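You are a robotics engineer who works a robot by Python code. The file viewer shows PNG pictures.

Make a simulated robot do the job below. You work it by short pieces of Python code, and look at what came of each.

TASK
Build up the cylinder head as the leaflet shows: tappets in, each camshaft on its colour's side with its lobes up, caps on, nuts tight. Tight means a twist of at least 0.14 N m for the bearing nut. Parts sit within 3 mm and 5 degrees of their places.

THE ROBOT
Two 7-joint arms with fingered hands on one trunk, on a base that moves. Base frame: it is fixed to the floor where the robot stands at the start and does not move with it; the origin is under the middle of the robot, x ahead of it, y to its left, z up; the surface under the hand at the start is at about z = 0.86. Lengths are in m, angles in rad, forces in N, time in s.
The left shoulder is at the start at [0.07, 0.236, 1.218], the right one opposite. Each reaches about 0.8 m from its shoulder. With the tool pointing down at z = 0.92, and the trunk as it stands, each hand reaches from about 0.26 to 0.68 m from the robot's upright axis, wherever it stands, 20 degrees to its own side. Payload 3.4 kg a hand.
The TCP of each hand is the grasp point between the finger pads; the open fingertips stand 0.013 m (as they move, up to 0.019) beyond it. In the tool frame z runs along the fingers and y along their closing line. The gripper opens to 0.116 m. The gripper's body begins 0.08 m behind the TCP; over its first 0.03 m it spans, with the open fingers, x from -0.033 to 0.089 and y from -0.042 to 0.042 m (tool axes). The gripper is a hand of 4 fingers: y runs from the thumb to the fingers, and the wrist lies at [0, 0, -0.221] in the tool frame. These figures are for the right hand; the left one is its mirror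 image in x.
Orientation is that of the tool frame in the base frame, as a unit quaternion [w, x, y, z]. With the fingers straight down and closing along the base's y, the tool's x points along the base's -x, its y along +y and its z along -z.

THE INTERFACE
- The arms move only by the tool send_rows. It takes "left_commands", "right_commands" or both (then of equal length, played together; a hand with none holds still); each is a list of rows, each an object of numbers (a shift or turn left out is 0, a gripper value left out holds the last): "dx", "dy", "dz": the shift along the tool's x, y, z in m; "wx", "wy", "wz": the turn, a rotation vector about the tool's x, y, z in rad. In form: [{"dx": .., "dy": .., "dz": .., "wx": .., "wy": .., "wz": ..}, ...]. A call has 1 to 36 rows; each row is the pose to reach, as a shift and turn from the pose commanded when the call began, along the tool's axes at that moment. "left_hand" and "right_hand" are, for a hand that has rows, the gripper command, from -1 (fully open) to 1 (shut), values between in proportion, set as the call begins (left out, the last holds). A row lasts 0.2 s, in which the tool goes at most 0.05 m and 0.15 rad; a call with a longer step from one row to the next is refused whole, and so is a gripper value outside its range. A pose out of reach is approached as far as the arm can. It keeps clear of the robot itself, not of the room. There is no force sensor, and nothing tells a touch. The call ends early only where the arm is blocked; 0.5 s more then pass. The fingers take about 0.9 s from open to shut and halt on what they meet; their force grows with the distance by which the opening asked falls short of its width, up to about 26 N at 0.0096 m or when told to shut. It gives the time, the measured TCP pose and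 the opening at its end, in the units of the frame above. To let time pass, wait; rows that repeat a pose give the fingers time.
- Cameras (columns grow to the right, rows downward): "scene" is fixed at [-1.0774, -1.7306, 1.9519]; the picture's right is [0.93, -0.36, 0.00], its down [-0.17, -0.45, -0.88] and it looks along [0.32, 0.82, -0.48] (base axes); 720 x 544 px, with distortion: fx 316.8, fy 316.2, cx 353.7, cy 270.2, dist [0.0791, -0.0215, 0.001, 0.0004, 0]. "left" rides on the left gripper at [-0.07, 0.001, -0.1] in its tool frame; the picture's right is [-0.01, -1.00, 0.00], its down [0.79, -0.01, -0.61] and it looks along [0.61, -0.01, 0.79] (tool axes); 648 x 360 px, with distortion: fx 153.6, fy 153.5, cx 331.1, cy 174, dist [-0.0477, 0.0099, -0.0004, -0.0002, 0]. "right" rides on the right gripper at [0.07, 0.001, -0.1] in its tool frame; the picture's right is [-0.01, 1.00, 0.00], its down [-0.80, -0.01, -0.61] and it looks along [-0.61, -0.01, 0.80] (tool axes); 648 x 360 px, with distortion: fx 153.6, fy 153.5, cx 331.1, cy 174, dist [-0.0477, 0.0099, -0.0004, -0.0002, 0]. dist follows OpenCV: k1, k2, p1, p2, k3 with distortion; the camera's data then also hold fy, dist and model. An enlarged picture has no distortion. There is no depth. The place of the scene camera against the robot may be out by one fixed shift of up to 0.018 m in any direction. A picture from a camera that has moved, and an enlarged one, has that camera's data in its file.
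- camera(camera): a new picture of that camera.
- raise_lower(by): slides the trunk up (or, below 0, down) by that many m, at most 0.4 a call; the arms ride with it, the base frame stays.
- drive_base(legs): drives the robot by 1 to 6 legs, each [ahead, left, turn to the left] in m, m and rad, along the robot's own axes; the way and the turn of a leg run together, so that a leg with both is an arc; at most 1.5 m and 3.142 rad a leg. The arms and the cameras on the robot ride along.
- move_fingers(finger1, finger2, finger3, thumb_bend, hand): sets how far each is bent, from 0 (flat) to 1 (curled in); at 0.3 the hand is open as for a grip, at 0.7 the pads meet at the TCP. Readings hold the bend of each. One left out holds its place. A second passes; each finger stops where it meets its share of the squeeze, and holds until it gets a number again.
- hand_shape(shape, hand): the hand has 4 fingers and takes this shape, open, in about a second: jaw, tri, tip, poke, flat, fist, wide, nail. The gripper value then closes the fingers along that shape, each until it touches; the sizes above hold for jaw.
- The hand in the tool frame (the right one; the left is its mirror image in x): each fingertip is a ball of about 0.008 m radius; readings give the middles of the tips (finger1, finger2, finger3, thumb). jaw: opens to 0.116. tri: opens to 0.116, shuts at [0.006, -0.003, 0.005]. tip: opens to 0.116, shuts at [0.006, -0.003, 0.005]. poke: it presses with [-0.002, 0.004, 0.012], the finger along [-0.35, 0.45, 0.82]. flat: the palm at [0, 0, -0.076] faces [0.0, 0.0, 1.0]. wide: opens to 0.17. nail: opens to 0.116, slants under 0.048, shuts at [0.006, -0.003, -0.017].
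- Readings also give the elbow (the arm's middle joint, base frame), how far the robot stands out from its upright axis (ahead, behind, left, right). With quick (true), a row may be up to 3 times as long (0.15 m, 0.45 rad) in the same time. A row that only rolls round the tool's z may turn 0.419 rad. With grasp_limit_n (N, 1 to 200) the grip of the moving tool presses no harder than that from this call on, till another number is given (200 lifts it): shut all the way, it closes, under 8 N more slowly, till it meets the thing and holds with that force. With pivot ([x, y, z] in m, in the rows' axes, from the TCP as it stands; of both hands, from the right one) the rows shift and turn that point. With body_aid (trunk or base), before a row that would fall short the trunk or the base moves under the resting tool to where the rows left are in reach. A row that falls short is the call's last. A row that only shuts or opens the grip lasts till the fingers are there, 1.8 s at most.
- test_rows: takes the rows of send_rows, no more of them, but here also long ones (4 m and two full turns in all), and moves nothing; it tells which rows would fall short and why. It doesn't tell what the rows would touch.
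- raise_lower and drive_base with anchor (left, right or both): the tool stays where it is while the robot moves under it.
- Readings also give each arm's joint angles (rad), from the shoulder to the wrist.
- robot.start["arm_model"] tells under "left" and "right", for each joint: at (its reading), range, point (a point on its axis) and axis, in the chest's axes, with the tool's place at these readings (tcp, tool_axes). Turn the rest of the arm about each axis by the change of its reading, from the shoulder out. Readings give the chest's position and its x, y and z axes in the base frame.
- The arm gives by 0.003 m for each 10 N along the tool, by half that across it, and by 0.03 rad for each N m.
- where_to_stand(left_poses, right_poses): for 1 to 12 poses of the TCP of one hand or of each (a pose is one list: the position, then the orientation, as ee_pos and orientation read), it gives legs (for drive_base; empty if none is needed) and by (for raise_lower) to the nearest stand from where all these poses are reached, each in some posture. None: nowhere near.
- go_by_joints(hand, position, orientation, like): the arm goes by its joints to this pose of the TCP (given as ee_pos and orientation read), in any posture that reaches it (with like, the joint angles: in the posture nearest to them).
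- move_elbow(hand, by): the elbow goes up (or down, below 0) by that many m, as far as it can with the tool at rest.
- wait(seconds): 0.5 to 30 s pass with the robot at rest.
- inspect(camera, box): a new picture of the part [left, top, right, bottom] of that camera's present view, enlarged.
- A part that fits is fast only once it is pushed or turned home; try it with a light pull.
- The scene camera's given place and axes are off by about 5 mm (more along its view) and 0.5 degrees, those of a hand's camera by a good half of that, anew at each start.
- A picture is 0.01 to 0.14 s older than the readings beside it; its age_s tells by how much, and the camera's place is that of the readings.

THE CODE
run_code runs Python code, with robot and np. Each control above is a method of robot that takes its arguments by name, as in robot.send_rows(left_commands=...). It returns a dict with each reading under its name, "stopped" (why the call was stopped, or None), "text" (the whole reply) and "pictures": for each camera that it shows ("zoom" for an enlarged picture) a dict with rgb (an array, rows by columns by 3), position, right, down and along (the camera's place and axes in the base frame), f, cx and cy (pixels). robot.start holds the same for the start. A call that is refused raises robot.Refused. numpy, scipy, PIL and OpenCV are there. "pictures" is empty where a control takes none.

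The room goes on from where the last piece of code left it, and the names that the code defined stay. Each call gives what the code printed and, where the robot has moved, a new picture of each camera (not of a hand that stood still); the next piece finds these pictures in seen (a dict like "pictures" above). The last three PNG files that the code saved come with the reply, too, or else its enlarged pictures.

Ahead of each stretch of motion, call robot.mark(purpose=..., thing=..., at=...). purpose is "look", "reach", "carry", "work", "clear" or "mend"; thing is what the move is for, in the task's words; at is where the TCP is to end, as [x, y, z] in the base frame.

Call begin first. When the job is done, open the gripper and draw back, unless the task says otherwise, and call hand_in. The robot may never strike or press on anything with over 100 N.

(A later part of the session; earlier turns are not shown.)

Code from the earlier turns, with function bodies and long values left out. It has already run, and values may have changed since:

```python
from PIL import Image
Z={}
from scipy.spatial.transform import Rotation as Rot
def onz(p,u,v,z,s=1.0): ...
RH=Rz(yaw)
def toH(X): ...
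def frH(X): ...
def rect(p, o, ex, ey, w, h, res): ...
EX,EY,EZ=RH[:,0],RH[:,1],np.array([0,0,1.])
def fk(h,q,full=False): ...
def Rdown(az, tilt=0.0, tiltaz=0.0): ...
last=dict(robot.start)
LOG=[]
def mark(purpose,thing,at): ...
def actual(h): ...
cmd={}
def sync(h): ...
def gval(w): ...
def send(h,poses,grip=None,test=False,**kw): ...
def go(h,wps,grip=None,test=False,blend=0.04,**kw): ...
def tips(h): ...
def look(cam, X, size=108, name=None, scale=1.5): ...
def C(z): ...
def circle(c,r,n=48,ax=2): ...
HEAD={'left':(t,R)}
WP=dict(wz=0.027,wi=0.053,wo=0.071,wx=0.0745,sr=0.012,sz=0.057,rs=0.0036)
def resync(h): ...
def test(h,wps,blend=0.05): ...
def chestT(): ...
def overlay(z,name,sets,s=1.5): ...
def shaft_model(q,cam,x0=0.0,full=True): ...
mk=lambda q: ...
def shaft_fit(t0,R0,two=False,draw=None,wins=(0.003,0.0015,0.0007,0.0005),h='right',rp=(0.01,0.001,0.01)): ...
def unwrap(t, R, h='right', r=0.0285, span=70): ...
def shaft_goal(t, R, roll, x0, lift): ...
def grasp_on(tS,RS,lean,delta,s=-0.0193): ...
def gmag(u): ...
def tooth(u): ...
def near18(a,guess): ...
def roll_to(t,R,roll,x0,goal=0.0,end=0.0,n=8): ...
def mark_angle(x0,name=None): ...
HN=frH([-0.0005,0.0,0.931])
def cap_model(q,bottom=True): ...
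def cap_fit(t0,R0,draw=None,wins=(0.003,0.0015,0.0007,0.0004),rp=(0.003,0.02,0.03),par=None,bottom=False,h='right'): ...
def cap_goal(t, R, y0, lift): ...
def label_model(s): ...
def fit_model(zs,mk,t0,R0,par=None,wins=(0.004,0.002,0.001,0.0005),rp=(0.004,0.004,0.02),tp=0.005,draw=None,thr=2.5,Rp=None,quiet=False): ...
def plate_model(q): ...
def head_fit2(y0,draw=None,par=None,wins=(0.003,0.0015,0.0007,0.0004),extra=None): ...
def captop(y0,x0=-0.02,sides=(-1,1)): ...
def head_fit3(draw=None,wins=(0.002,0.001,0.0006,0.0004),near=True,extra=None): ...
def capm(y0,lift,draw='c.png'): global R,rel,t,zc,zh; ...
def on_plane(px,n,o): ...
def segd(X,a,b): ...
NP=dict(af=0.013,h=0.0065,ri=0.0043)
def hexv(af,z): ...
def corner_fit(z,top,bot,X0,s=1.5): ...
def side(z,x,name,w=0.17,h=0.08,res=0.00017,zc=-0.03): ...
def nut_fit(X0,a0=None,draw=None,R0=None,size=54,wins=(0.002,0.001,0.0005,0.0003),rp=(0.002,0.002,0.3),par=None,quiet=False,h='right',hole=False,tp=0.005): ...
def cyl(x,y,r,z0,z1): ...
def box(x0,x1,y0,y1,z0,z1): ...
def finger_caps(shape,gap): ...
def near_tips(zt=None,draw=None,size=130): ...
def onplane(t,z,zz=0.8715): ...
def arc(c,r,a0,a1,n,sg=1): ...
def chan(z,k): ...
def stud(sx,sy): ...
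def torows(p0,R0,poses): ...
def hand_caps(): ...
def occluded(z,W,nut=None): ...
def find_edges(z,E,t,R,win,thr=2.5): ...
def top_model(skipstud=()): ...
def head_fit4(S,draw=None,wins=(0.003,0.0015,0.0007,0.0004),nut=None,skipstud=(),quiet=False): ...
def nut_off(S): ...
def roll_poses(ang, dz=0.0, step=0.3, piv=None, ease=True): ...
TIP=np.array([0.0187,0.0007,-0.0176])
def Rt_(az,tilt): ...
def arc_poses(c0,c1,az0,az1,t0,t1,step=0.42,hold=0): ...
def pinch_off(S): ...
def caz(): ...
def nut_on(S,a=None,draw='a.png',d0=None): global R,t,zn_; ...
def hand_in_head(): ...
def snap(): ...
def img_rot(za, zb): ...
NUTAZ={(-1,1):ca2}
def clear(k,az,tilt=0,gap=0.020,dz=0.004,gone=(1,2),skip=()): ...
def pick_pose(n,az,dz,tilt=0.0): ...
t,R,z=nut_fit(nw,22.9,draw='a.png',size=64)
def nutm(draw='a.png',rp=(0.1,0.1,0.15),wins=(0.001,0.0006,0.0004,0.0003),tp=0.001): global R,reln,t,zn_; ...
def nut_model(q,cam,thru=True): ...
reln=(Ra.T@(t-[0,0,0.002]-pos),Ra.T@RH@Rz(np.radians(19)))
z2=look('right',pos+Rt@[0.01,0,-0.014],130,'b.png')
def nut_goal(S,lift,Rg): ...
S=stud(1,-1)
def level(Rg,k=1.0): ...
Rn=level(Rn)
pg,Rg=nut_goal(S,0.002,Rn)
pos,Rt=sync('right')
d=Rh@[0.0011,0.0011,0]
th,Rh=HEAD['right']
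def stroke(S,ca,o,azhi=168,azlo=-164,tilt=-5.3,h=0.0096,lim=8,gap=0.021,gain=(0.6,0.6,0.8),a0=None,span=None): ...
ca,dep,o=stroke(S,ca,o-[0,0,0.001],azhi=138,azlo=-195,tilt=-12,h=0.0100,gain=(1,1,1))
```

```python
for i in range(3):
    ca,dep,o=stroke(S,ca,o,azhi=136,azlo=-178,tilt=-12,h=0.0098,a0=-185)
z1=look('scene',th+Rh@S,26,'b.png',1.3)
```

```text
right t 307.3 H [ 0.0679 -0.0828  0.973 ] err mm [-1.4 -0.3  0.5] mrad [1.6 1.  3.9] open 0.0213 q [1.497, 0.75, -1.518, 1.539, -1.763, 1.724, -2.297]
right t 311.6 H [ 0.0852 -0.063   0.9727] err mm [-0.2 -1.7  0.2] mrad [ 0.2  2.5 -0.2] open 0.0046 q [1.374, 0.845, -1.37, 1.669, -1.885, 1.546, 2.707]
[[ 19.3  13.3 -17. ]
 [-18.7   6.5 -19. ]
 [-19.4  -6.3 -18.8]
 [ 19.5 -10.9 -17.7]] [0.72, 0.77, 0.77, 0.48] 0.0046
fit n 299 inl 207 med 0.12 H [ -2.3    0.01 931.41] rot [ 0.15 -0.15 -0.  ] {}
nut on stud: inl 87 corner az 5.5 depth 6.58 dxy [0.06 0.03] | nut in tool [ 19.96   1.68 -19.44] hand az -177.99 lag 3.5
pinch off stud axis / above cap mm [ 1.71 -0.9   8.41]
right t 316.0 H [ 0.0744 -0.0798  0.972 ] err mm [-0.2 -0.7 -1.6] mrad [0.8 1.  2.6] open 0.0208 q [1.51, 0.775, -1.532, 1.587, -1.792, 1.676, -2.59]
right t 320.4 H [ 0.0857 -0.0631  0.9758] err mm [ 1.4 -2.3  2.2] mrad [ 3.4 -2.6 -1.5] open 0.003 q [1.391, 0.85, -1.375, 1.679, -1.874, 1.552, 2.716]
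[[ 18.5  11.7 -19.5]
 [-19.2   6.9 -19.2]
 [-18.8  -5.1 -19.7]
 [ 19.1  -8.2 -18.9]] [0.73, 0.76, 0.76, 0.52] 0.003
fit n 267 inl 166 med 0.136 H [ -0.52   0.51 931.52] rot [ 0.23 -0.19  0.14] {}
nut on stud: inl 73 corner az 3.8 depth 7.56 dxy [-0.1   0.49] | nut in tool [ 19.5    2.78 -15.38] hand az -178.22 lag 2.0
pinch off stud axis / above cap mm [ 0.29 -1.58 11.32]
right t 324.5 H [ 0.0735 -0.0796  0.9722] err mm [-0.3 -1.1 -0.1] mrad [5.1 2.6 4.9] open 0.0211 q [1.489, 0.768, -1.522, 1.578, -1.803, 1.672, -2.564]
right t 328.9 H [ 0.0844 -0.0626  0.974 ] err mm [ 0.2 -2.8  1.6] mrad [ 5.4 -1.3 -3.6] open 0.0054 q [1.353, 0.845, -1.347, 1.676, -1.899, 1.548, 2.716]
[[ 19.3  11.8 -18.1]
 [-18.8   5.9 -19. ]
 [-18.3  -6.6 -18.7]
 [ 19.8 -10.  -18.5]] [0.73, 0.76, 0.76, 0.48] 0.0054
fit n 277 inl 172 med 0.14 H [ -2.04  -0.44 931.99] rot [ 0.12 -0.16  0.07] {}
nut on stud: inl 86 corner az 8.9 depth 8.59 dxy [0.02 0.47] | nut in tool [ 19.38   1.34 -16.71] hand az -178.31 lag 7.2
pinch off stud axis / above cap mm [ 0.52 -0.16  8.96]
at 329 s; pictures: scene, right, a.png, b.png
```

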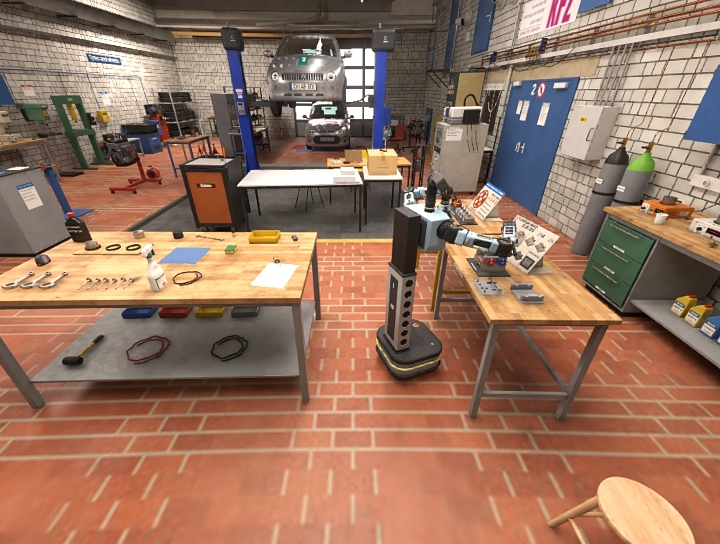

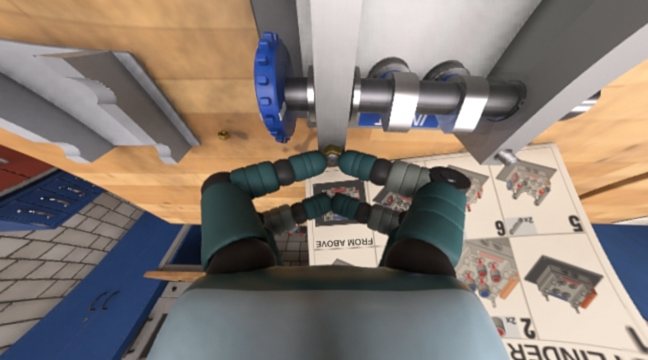

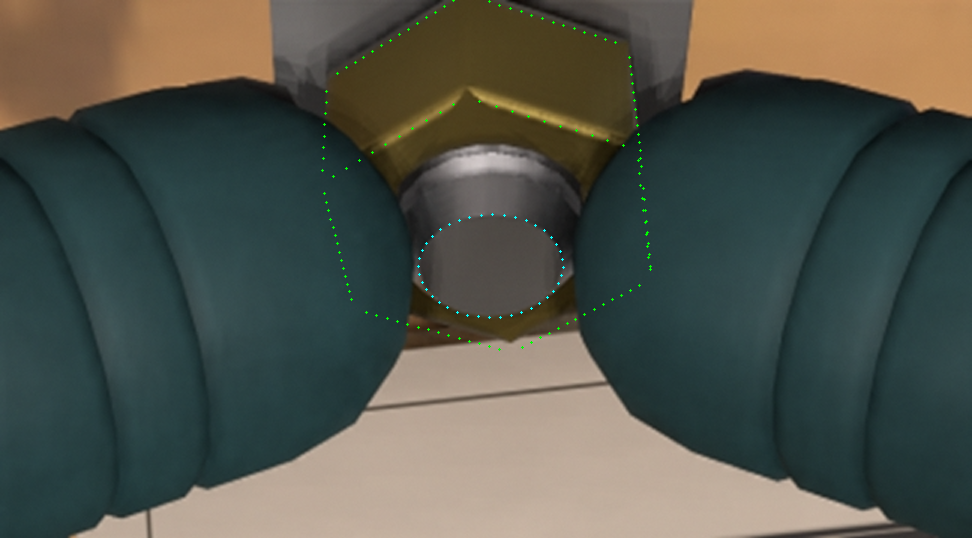

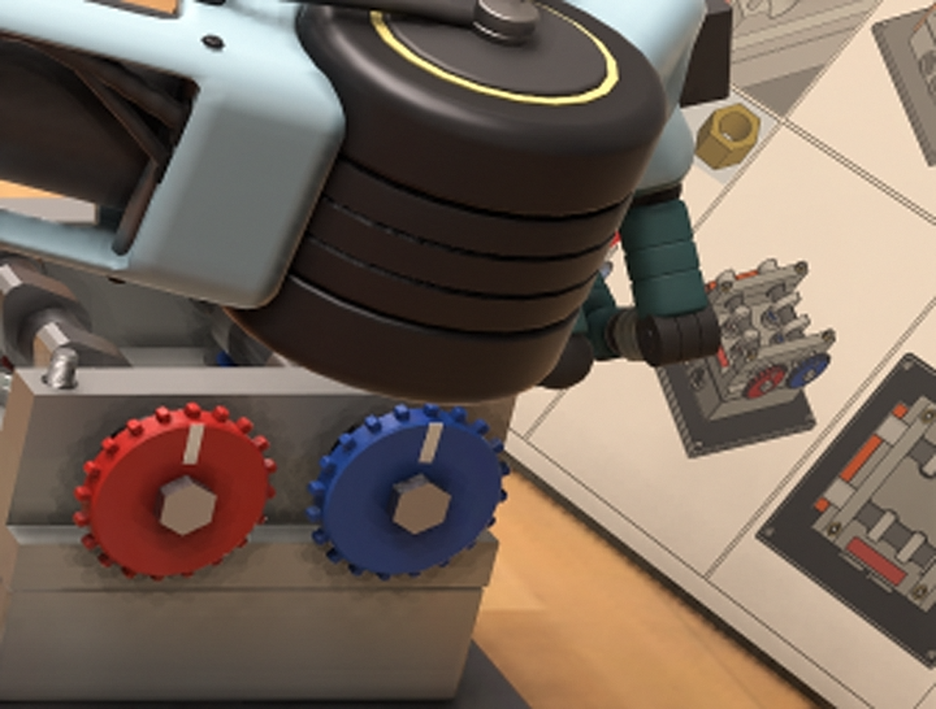

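```python
ca,dep,o=stroke(S,ca,o,azhi=136,azlo=-178,tilt=-12,h=0.0096,a0=-185)
print(ca,dep)
ca,dep,o=stroke(S,ca,o,azhi=136,azlo=-160,tilt=-12,h=0.0096,a0=-185,lim=13)
```

```text
right t 333.1 H [ 0.0752 -0.0774  0.9734] err mm [ 0.  -0.2  0.5] mrad [ 2.2 -2.5  2.4] open 0.0217 q [1.494, 0.775, -1.522, 1.593, -1.812, 1.662, -2.642]
right t 337.5 H [ 0.0843 -0.0619  0.9764] err mm [ 0.4 -2.2  3.5] mrad [ 2.  -2.6  1.4] open 0.0026 q [1.365, 0.843, -1.358, 1.672, -1.892, 1.552, 2.709]
[[ 18.8  11.4 -18.8]
 [-19.2   6.2 -19.1]
 [-18.9  -5.8 -18.3]
 [ 18.7  -9.3 -17. ]] [0.73, 0.76, 0.76, 0.51] 0.0026
fit n 266 inl 169 med 0.136 H [ -1.99   0.63 933.12] rot [ 0.21 -0.22  0.07] {}
nut on stud: inl 53 corner az 5.2 depth 10.12 dxy [0.07 0.5 ] | nut in tool [ 19.82   1.76 -13.93] hand az -177.97 lag 3.1
pinch off stud axis / above cap mm [ 0.44 -0.54 10.25]
5.17177657848817 0.010122235247771607
right t 341.7 H [ 0.0745 -0.0801  0.9734] err mm [ 0.7 -2.4  1. ] mrad [ 0.1  1.6 -3.1] open 0.0213 q [1.506, 0.768, -1.536, 1.58, -1.794, 1.672, -2.58]
right t 346.0 H [ 0.0939 -0.0479  0.9742] err mm [11.4  4.7  1.8] mrad [-0.2 -0.6 -1.2] open 0.0001 q [1.375, 0.853, -1.361, 1.667, -1.852, 1.492, 2.391]
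[[ 18.6   6.1 -20.7]
 [-19.2   4.8 -17.5]
 [-19.   -5.2 -18.1]
 [ 19.3  -5.2 -18.8]] [0.77, 0.77, 0.77, 0.55] 0.0001
fit n 251 inl 151 med 0.15 H [ -0.67   0.1  931.74] rot [ 0.15 -0.08  0.08] {}
nut on stud: inl 112 corner az 34.7 depth 10.39 dxy [0.1  0.54] | nut in tool [ 30.43  -2.33 -16.61] hand az -160.12 lag 14.9
pinch off stud axis / above cap mm [9.67 7.23 9.54]
at 346 s; pictures: scene, right, left, a.png
```

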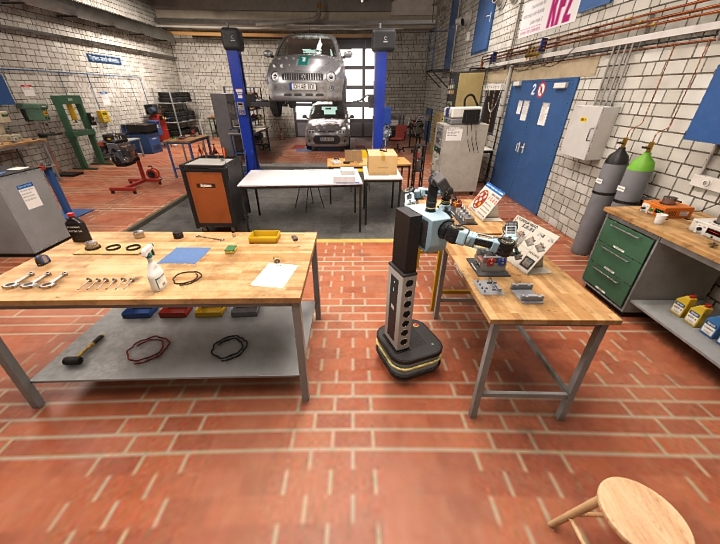

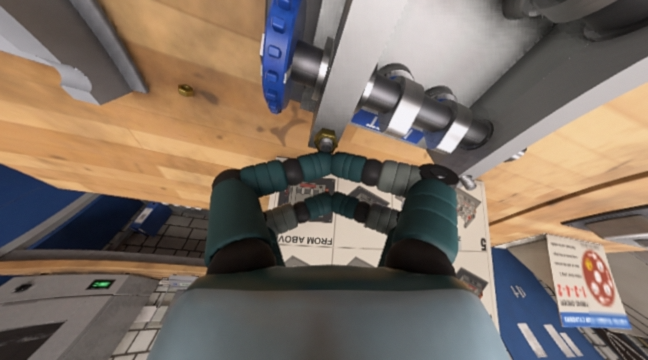

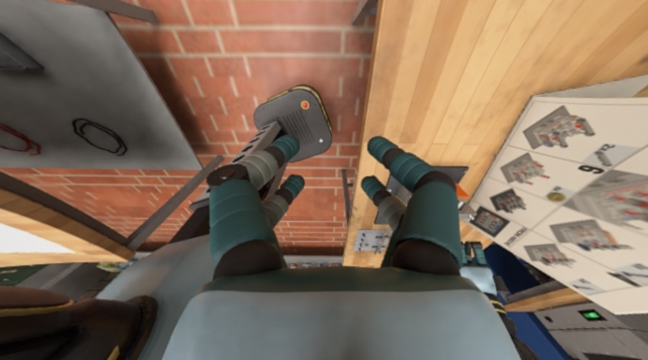

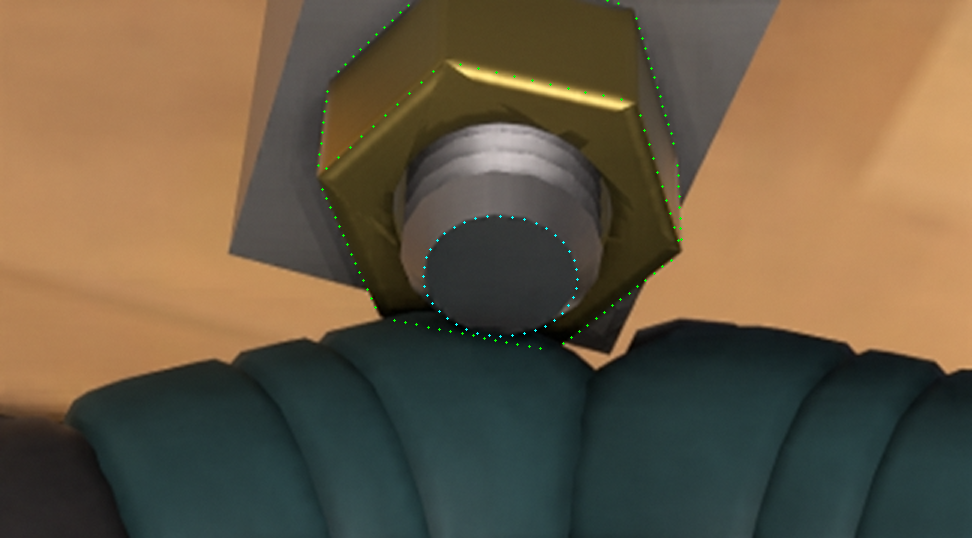

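```python
for L in LOG[-5:]: print(L['time_s'],L['robot x, y, heading'],L['chest position'],np.round(L['chest axes'],4).tolist(),toH(L['left_ee_pos']),L['stopped'])
print(LOG[-1]['text'])
c_,A_=chestT();pf,Rf=fk('right',last['right_joint angles']);print(toH(c_+A_@pf),toH(cmd['right'][0]),toH(last['right_ee_pos']))
```

```text
328.9 [0.0189, -0.0969, -0.001] [0.0214, -0.0942, 1.2105] [[1.0, 0.0016, -0.0022], [-0.0016, 1.0, 0.0001], [0.0022, -0.0001, 1.0]] [-0.2777  0.2829  1.0975] None
333.1 [0.0189, -0.0969, -0.001] [0.0208, -0.0938, 1.2092] [[1.0, 0.0017, -0.0024], [-0.0017, 1.0, -0.0003], [0.0024, 0.0003, 1.0]] [-0.278   0.2833  1.0975] None
337.5 [0.0188, -0.0969, -0.001] [0.0214, -0.093, 1.21] [[1.0, 0.0016, -0.0018], [-0.0016, 1.0, 0.0], [0.0018, 0.0, 1.0]] [-0.2781  0.2829  1.0976] None
341.7 [0.0189, -0.0969, -0.001] [0.0217, -0.0937, 1.2076] [[1.0, 0.0017, -0.0025], [-0.0017, 1.0, -0.0003], [0.0025, 0.0003, 1.0]] [-0.2782  0.2838  1.0978] None
346.0 [0.0191, -0.0971, -0.001] [0.0279, -0.093, 1.2108] [[1.0, 0.0016, -0.0092], [-0.0016, 1.0, -0.0015], [0.0092, 0.0016, 1.0]] [-0.2758  0.2859  1.0964] None
time_s: 346.0
left_ee_pos: [0.3517, 0.123, 1.0964]
left_orientation: [-0.003, -0.565, 0.825, -0.003]
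left_opening: 0.0498
left_shape: tri
left_bend: [0.53, 0.53, 0.53, 0.53]
left_fingertips: [[-0.0194, 0.0329, 0.0029], [0.0192, 0.0324, 0.0048], [0.0189, -0.0332, 0.0046], [-0.0184, -0.0325, 0.0055]]
left_joint angles: [1.864, 1.203, -1.445, 2.349, -1.213, 1.766, 0.82]
left_elbow: [0.2081, 0.3869, 1.249]
right_ee_pos: [0.5768, -0.321, 0.9736]
right_orientation: [0.104, 0.01, 0.995, -0.001]
right_opening: 0.0001
right_shape: nail
right_bend: [0.77, 0.77, 0.77, 0.55]
right_fingertips: [[0.0186, 0.0061, -0.0207], [-0.0192, 0.0048, -0.0175], [-0.019, -0.0052, -0.0181], [0.0193, -0.0052, -0.0188]]
right_joint angles: [1.375, 0.853, -1.361, 1.667, -1.852, 1.492, 2.391]
right_elbow: [0.2861, -0.5188, 1.1768]
right joints allow a turn about the tool's z of: [0.524, -5.411]
trunk travel left (down, up): [-0.715, 0.225]
robot x, y, heading: [0.0191, -0.0971, -0.001]
stands out: [0.582, 0.263, 0.546, 0.492]
chest position: [0.0279, -0.093, 1.2108]
chest axes: [[1.0, 0.0016, -0.0092], [-0.0016, 1.0, -0.0015], [0.0092, 0.0016, 1.0]]
[ 0.0901 -0.0467  0.9768] [ 0.0825 -0.0526  0.9724] [ 0.0941 -0.0473  0.9736]
at 346 s; pictures: none, as the robot has not moved
```

```python
p,Rt=cmd['right'];d=RH@[0.0105,0.006,0]
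mark('mend','bearing nut',p+d+[0,0,0.02])
send('right',[(p+d*0.6,Rt),(p+d+[0,0,0.002],Rt),(p+d+[0,0,0.009],Rt),(p+d*0.8+[0,0,0.018],Rt)],grip=gval(0.019),grasp_limit_n=5);tips('right')
print(last['chest position'],last['chest axes'])
head_fit4(S,'b.png');ca,dep=nut_on(S);o=pinch_off(S);NUTAZ[(1,-1)]=ca
z1=look('scene',HN+[0,0,0.03],50,'c.png',1.3)
```

```text
right t 347.5 H [ 0.0908 -0.0485  0.99  ] err mm [-0.1 -0.8 -0.3] mrad [-0.8 -6.1  0.9] open 0.0193 q [1.398, 0.831, -1.349, 1.637, -1.838, 1.522, 2.374]
[[ 18.8  17.1 -17.8]
 [-19.3  17.6 -16.5]
 [-19.1 -17.  -17.3]
 [ 18.9 -17.7 -17.3]] [0.69, 0.69, 0.69, 0.48] 0.0193
[0.0209, -0.0945, 1.2092] [[1.0, 0.0017, -0.0025], [-0.0017, 1.0, -0.0001], [0.0025, 0.0001, 1.0]]
fit n 237 inl 147 med 0.15 H [ -2.09  -0.13 930.73] rot [ 0.24 -0.01  0.1 ] {}
nut on stud: inl 145 corner az 34.9 depth 10.18 dxy [0.1  0.62] | nut in tool [32.24 -2.4   0.06] hand az -159.96 lag 14.8
pinch off stud axis / above cap mm [ 7.92  6.91 26.47]
at 347 s; pictures: scene, right, left, b.png, a.png, c.png
```

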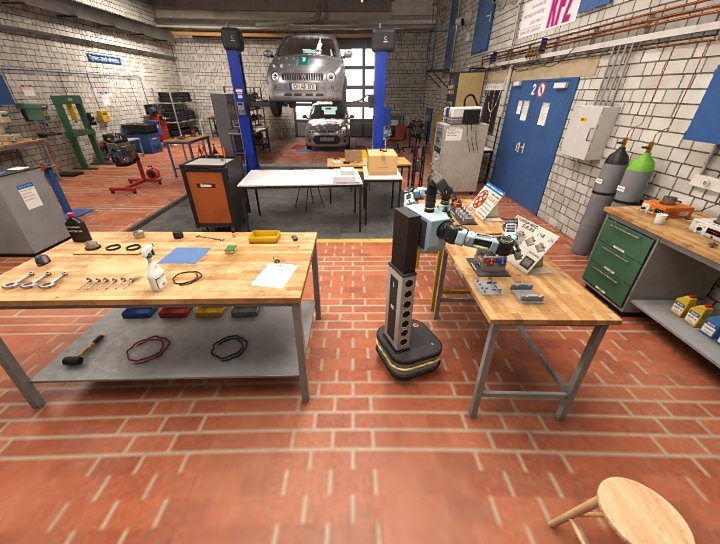

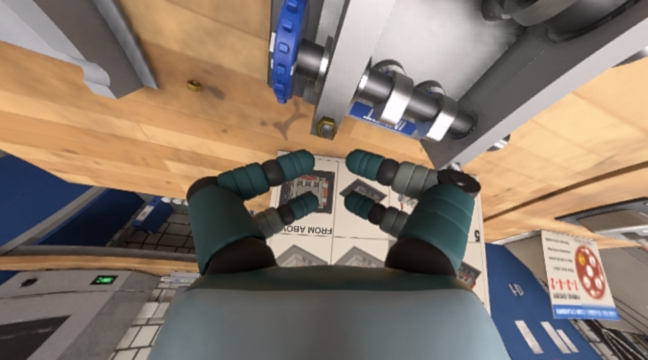

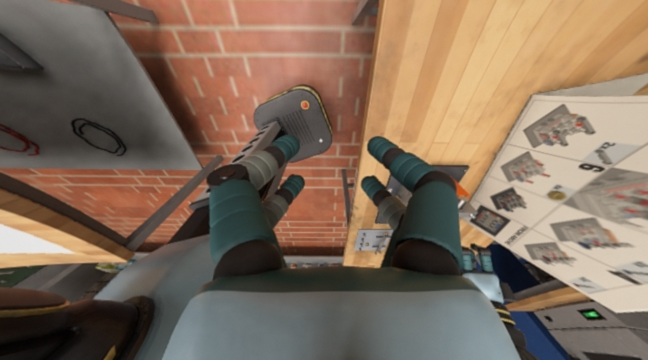

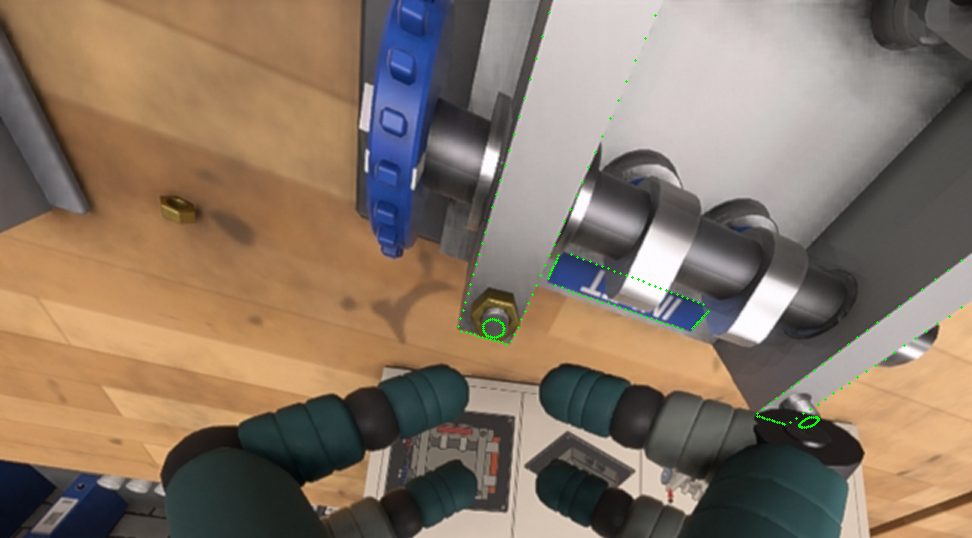

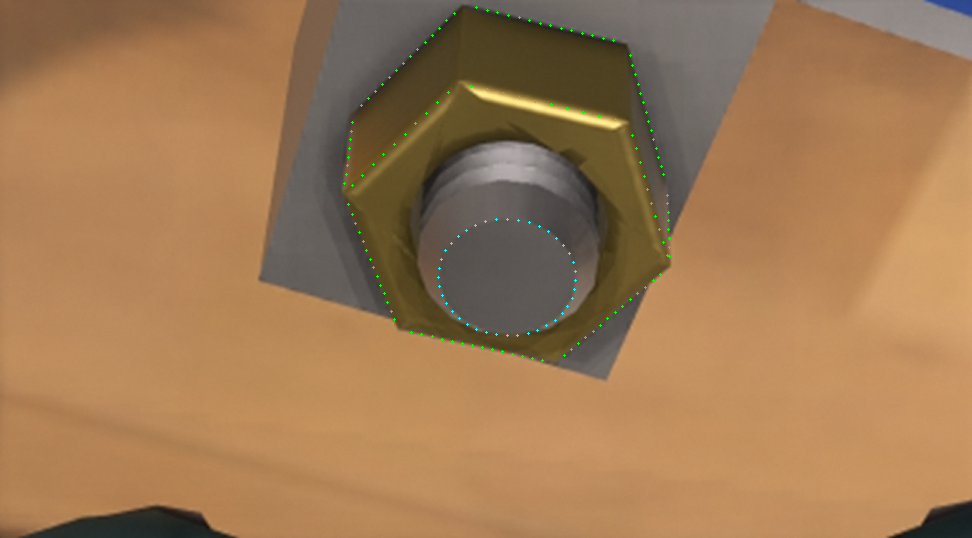

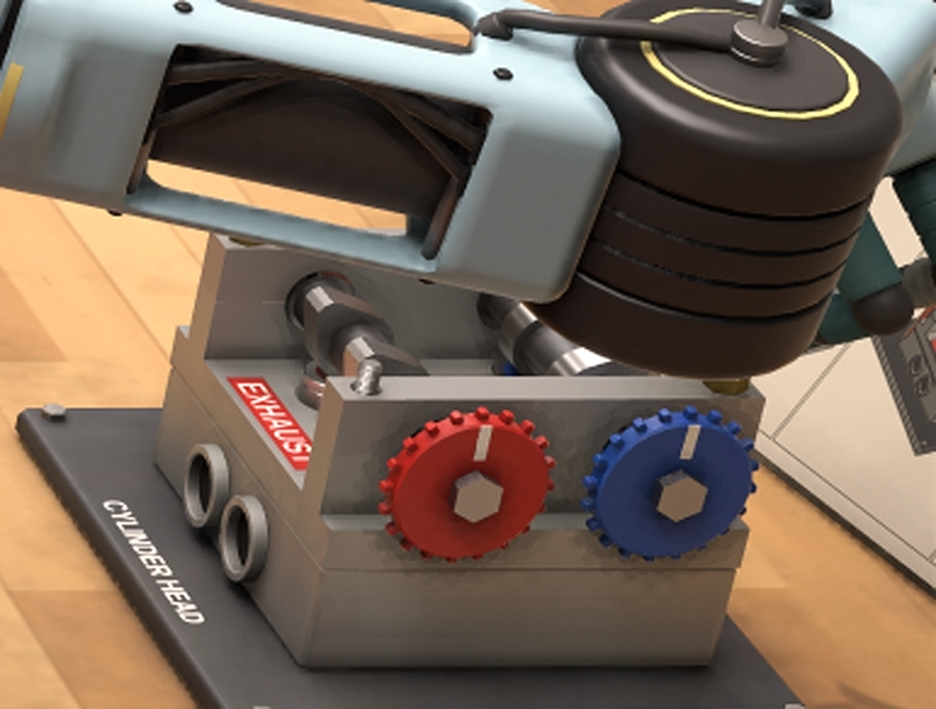

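```python
zf=look('right',frH([0.127,-0.222,0.868]),54,'a.png');Z['fallen2']=zf
pA=C(Z['fallen1']);pB=C(zf)
print(toH(onz(pA,575,200,0.875,1.5)),toH(pA['position']),toH(pB['position']))
```

```text
[ 0.1305 -0.2161  0.875 ] [ 0.144  -0.0353  1.062 ] [ 0.0048 -0.0787  1.0725]
at 347 s; pictures: a.png
```

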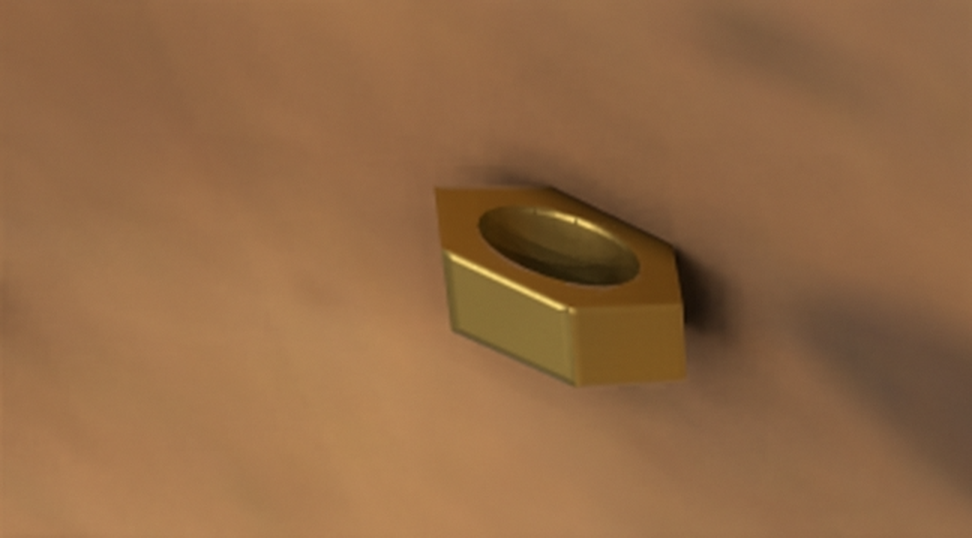

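```python
cB=[(443,249),(573,308),(580,386),(451,331)];cA=[(470,226),(630,97),(677,186),(519,311)]
for p_,cs in((pB,cB),(pA,cA)):
    X=np.array([toH(onz(p_,u,v,0.875,1.5)) for u,v in cs]);print(np.round(X*1000,1),X.mean(0))
    for i in range(4):
        d=X[(i+1)%4]-X[i];print('  side',round(np.linalg.norm(d)*1000,1),round(np.degrees(np.arctan2(d[1],d[0])),1))
zr=look('right',frH([0.12,-0.26,0.868]),220)
g=rect(C(zr),frH([0.12,-0.23,0.864]),-EY,EX,0.2,0.2,0.00025);Image.fromarray(g).save('a.png')
ps_=C(z2 if False else look('scene',frH([0.1,-0.28,0.89]),50,'b.png',1.3))
```

```text
[[ 122.5 -220.2  875. ]
 [ 124.  -212.7  875. ]
 [ 130.  -214.   875. ]
 [ 128.7 -221.6  875. ]] [ 0.1263 -0.2171  0.875 ]
  side 7.6 79.1
  side 6.1 -11.8
  side 7.7 -99.4
  side 6.3 167.0
[[ 128.  -211.9  875. ]
 [ 134.1 -213.4  875. ]
 [ 132.6 -220.8  875. ]
 [ 126.4 -219.4  875. ]] [ 0.1303 -0.2164  0.875 ]
  side 6.3 -14.0
  side 7.6 -101.5
  side 6.3 167.0
  side 7.7 78.2
at 347 s; pictures: a.png, b.png
```

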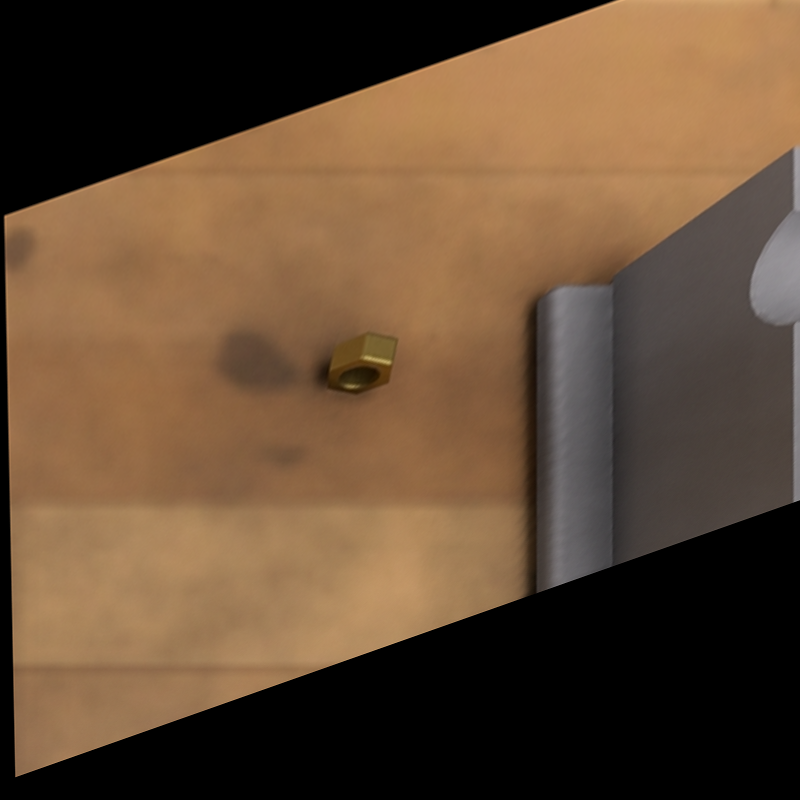

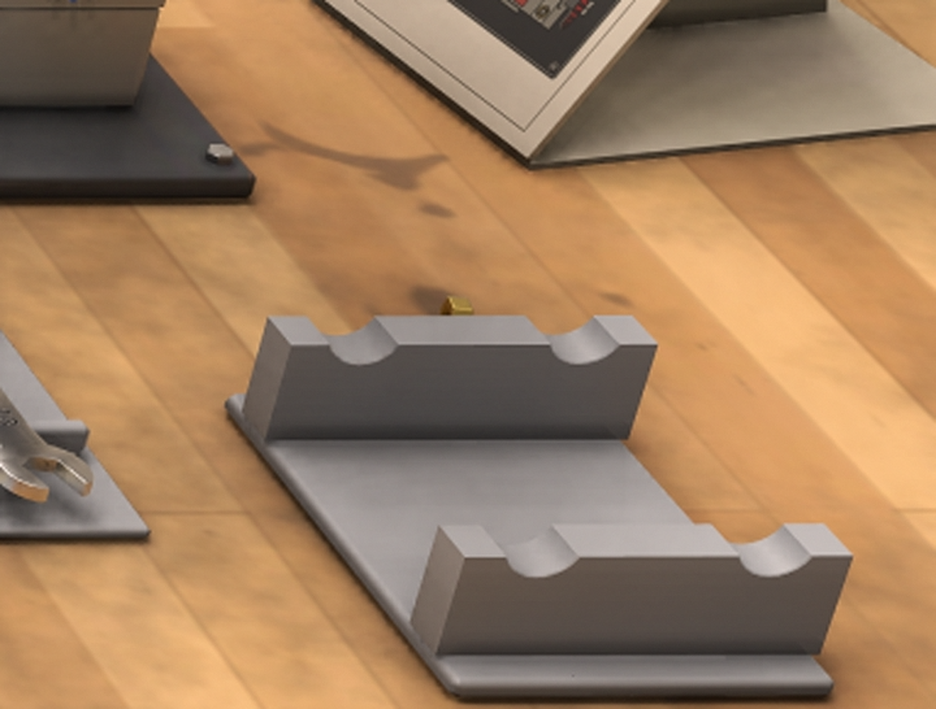

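```python
p,Rt=resync('right');ZT=0.862
nf=frH([0.129,-0.2168,ZT]);azf=-102;Rn=Rdown(azf)
g=nf+[0,0,0.030]+Rn[:,1]*0.007-Rn@TIP
wp=[(frH([0.125,-0.11,1.0]),Rt_(-135,-6),0.03,0.14),(g+[0,0,0.05],Rn,0.04,0.14),(g,None,0.02)]
if test('right',wp+[(g-[0,0,0.024],None)],0.03):
    mark('mend','bearing nut',g-[0,0,0.0155])
    go('right',wp,blend=0.03,grip=gval(0.026));tips('right')
    z=look('right',nf+[0,0,0.008],64,'a.png');T_=near_tips(-0.0176,'b.png');z1=look('scene',nf+[0,0,0.03],40,'c.png',1.3)
```

```text
13 every row is in reach
right t 351.1 H [ 0.1249 -0.1959  0.8727] err mm [-1.8  1.3 -1.7] mrad [ 7.1  5.4 -0. ] open 0.0259 q [1.218, 0.962, -1.401, 1.283, -1.721, 1.396, 0.895]
[[ 18.9  20.7 -17.6]
 [-19.7  21.1 -16.6]
 [-19.9 -20.8 -16.8]
 [ 18.7 -20.7 -16.8]] [0.65, 0.65, 0.65, 0.48] 0.0259
near tips seen [[18.5, 21.59, -17.6, 7.83], [18.76, -20.91, -17.6, 7.82]]
at 351 s; pictures: scene, right, a.png, b.png, c.png
```

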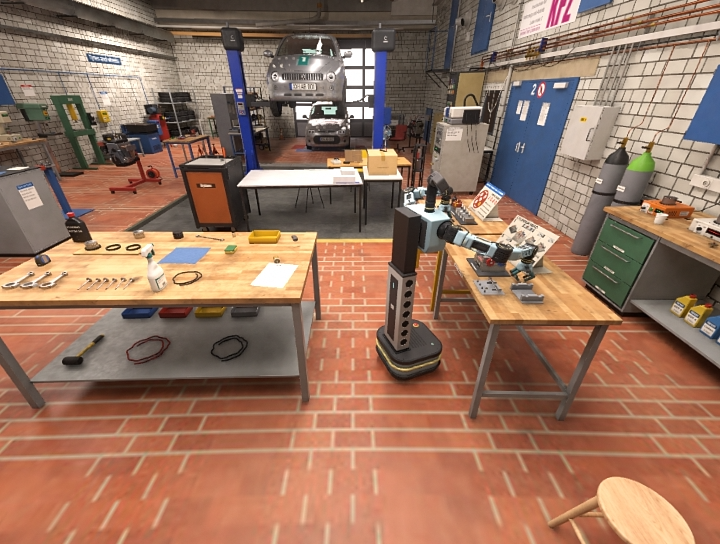

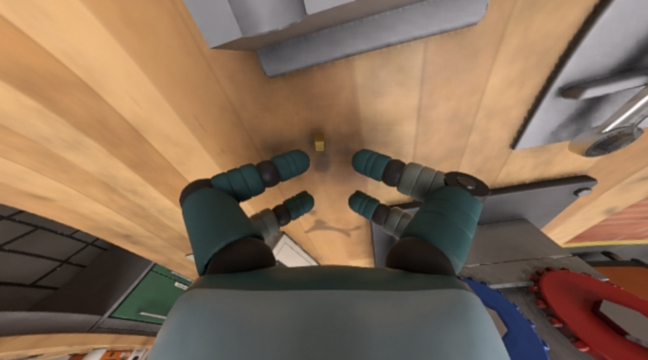

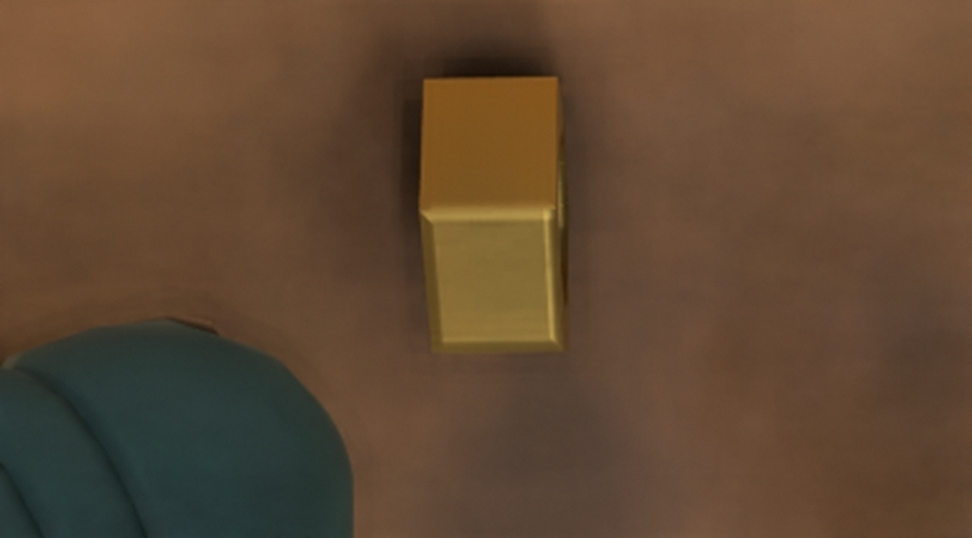

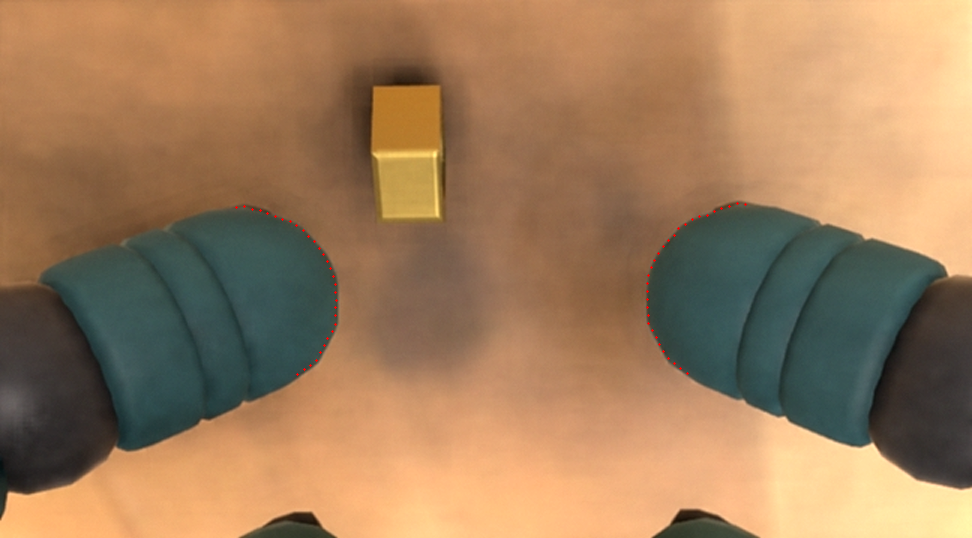

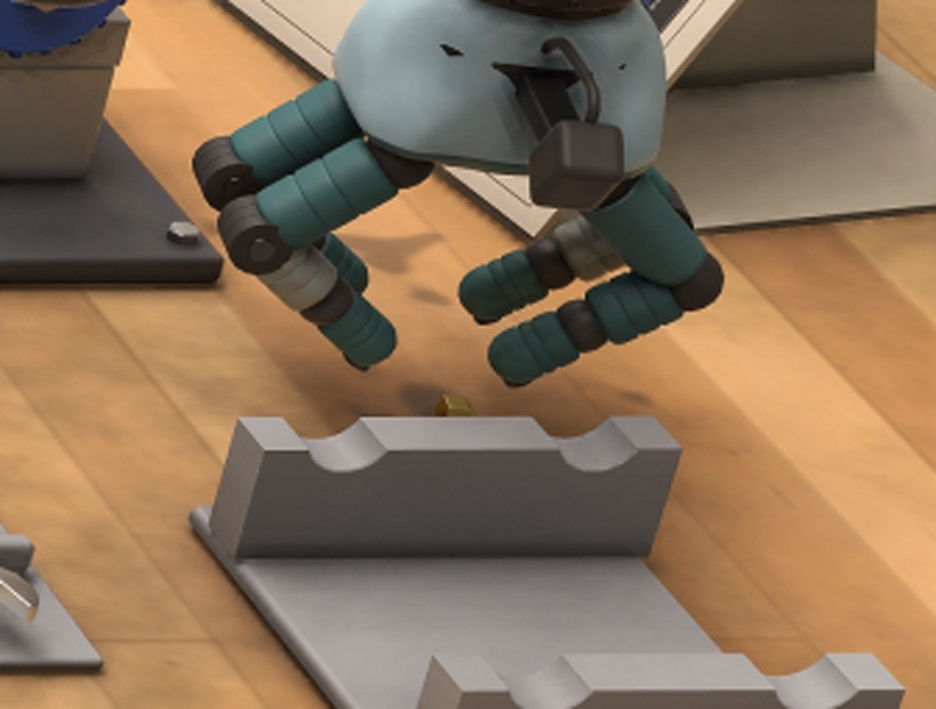

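```python
pz=C(z);pos,Rt=sync('right')
X=np.array([onz(pz,u,v,ZT+0.013,1.5) for u,v in[(419,208),(561,205),(568,351),(432,354)]]);print(np.linalg.norm(X[1]-X[0]),np.linalg.norm(X[2]-X[1]));c=X.mean(0);ct=Rt.T@(c-pos);print('top flat in tool',ct*1000)
gapth=(ct[1]-0.00325)-(-0.0209+0.0078);print('thumb gap',gapth*1000)
Rn=Rdown(-102);g=c+[0,0,0.0015]-Rn@[0.0187,-0.0209+0.0078+0.0025+0.00325,-0.0176];ey=Rn[:,1]
send('right',[(g+[0,0,0.009],Rn),(g+[0,0,0.003],Rn),(g,Rn)]+[(g+ey*s,Rn) for s in(0.003,0.006,0.009,0.0115)]);tips('right')
pos,Rt=actual('right');z2=look('right',pos+Rt@[0.019,0,-0.008],130,'b.png')
```

```text
0.006588833070912477 0.0076698958029872925
top flat in tool [21.6447 -7.5461 -2.4329]
thumb gap 2.3039044846013734
right t 352.9 H [ 0.1152 -0.1966  0.8584] err mm [ 1.9 -0.1 -0.5] mrad [-2.7 -3.1  0.6] open 0.0259 q [1.187, 0.99, -1.412, 1.342, -1.744, 1.363, 0.935]
[[ 18.9  20.7 -17.6]
 [-19.7  21.1 -16.6]
 [-19.9 -20.8 -16.8]
 [ 18.7 -20.7 -16.8]] [0.65, 0.65, 0.65, 0.48] 0.0259
at 353 s; pictures: scene, right, b.png
```

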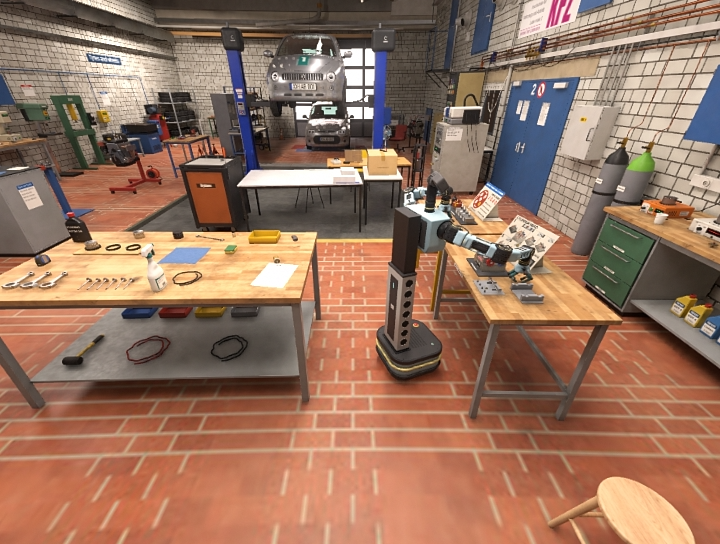

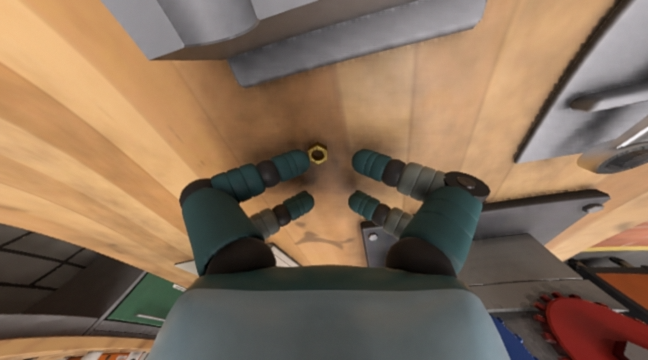

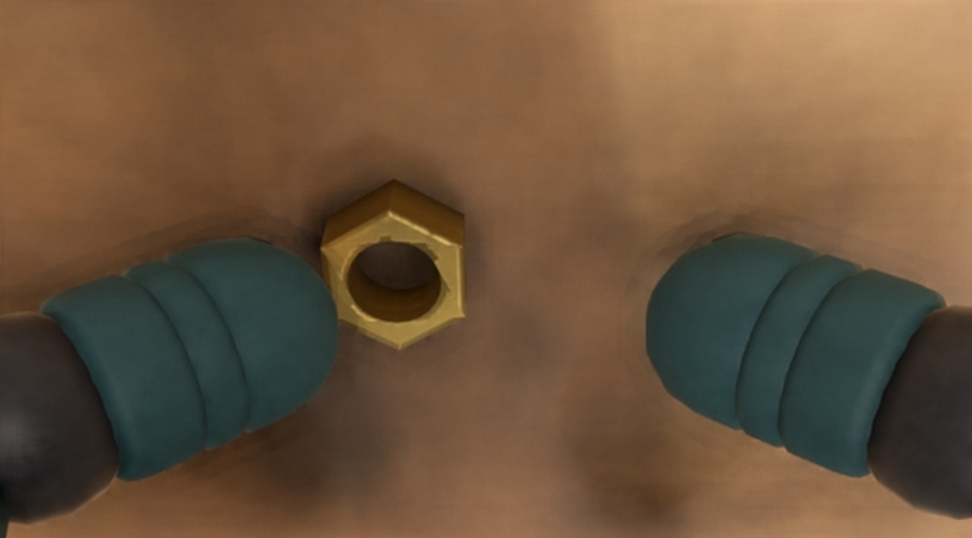

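```python
pos,Rt=sync('right')
t,R,z=nut_fit(pos+Rt@[0.0185,-0.0085,-0.010],(-102)%60,size=64,wins=(0.002,0.001,0.0005,0.0003));print('nut in tool',Rt.T@(t-pos)*1000,Rt.T@(onplane(t,z,ZT+0.0065)-pos)*1000)
nw=(t+onplane(t,z,ZT+0.0065))/2;ca=np.degrees(np.arctan2(*(RH.T@R[:,0])[1::-1]));azp=ca+60*np.round((-102-ca)/60);print(azp)
g,Rn=pick_pose(nw,azp,0.0042)
mark('reach','bearing nut',g)
send('right',[(pos+(g-pos)*[0.6,0.6,0],Rn),(pos+(g-pos)*[1,1,0.4],Rn),(g,Rn)],grip=gval(0.021));tips('right')
pos,Rt=actual('right')
t,R,z=nut_fit(nw,azp%60,draw='a.png',size=64);print('nut off pinch',Rn.T@(t-pos-Rt@TIP)*1000,Rn.T@(onplane(t,z,ZT+0.0065)-pos-Rt@TIP)*1000)
```

```text
nut inl 97 / 160 H [ 120.65 -214.8   864.56] corner az 17.9 axis [-0.02 -0.03] {}
nut in tool [16.7105 -9.1702 -6.0791] [ 19.0082  -8.7454 -10.0192]
-102.07403930467487
right t 354.0 H [ 0.1246 -0.1973  0.8547] err mm [-0.2  0.4  1.6] mrad [ 3.   3.5 -0.6] open 0.0208 q [1.185, 0.951, -1.408, 1.262, -1.733, 1.354, 0.89]
[[ 18.8  17.3 -18.2]
 [-19.3  17.2 -18.1]
 [-18.8 -17.6 -18.3]
 [ 18.1 -18.  -18.4]] [0.69, 0.68, 0.68, 0.48] 0.0208
nut inl 115 / 150 H [ 118.93 -215.54  867.84] corner az 17.9 axis [ 0.02 -0.03] {}
nut off pinch [0.2455 1.109  4.4169] [0.6487 1.1002 3.7538]
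at 354 s; pictures: scene, right, a.png
```

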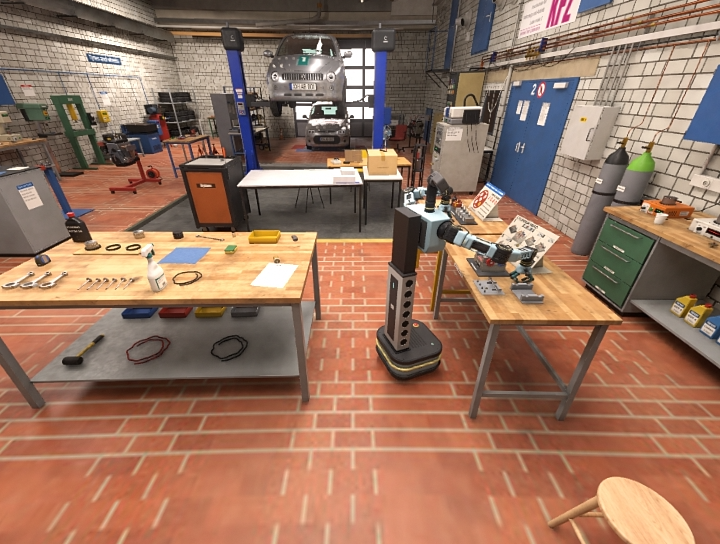

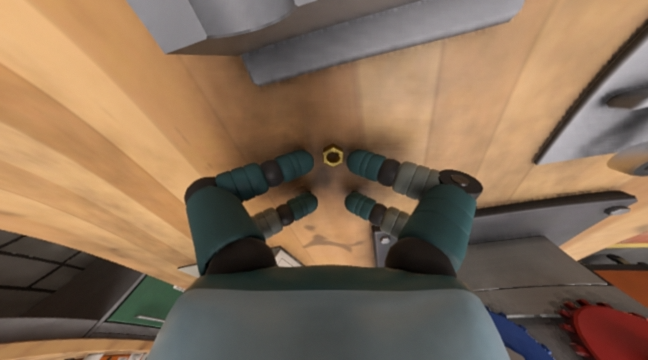

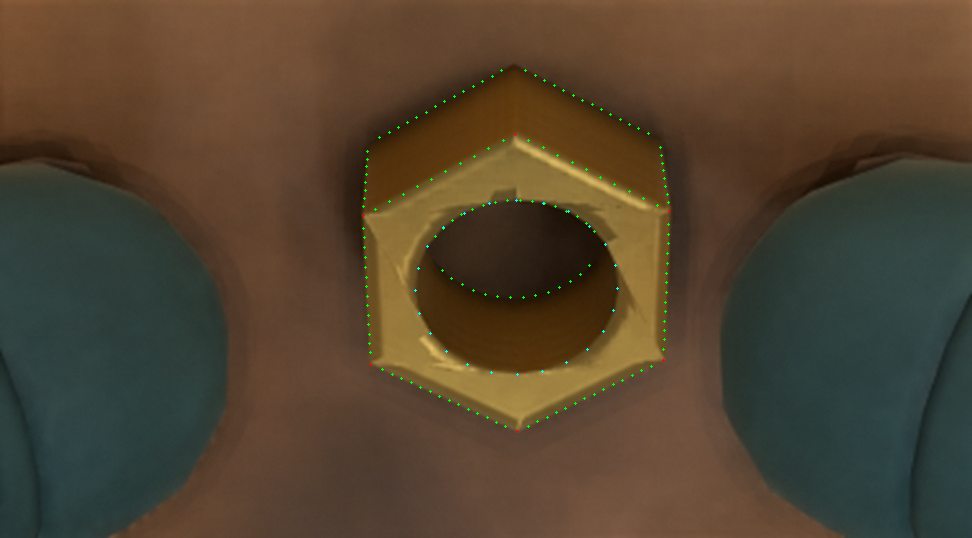

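```python
p,Rt=cmd['right'];pos,Ra=actual('right');p=p+Rt[:,1]*0.0013
reln=(np.array([0.0189,0.0005,-0.012]),np.diag([1.,-1,-1]))
send('right',[(p,Rt),(p,Rt)],grip=1.0,grasp_limit_n=5);tips('right')
mark('carry','bearing nut',HN+RH@[0.045,0.062,0.05])
send('right',[(p+[0,0,dz/1000],Rt) for dz in(1.0,1.8,2.4,3.0,3.6,4.3,5.2,6.5,8.5)]);tips('right')
nutm('a.png',wins=(0.002,0.001,0.0005,0.0003),tp=0.002);nutm('a.png')
```

```text
right t 355.0 H [ 0.1233 -0.196   0.8537] err mm [-0.2  1.4  0.6] mrad [5.2 1.3 1.5] open 0.0042 q [1.185, 0.955, -1.408, 1.272, -1.735, 1.354, 0.897]
[[ 19.8  10.4 -18.1]
 [-19.2   8.2 -18.3]
 [-18.5  -8.6 -18.1]
 [ 18.9 -10.6 -17.9]] [0.73, 0.75, 0.75, 0.48] 0.0042
right t 357.3 H [ 0.1226 -0.1972  0.8631] err mm [-0.9  0.3  1.5] mrad [3.3 2.8 0.7] open 0.0028 q [1.196, 0.965, -1.403, 1.288, -1.731, 1.372, 0.901]
[[ 18.6  10.3 -17.5]
 [-19.    6.4 -18.5]
 [-19.1  -5.9 -18.4]
 [ 18.2  -9.6 -18.8]] [0.74, 0.76, 0.76, 0.5] 0.0028
nut inl 79 / 150 H [ 117.87 -215.75  875.83] corner az 18.2 axis [-1.32  0.17] {}
nut in tool [ 19.11   0.83 -12.76]
nut inl 82 / 150 H [ 117.85 -215.77  875.86] corner az 18.0 axis [-1.59  0.16] {}
nut in tool [ 19.13   0.84 -12.78]
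at 357 s; pictures: scene, right, a.png
```

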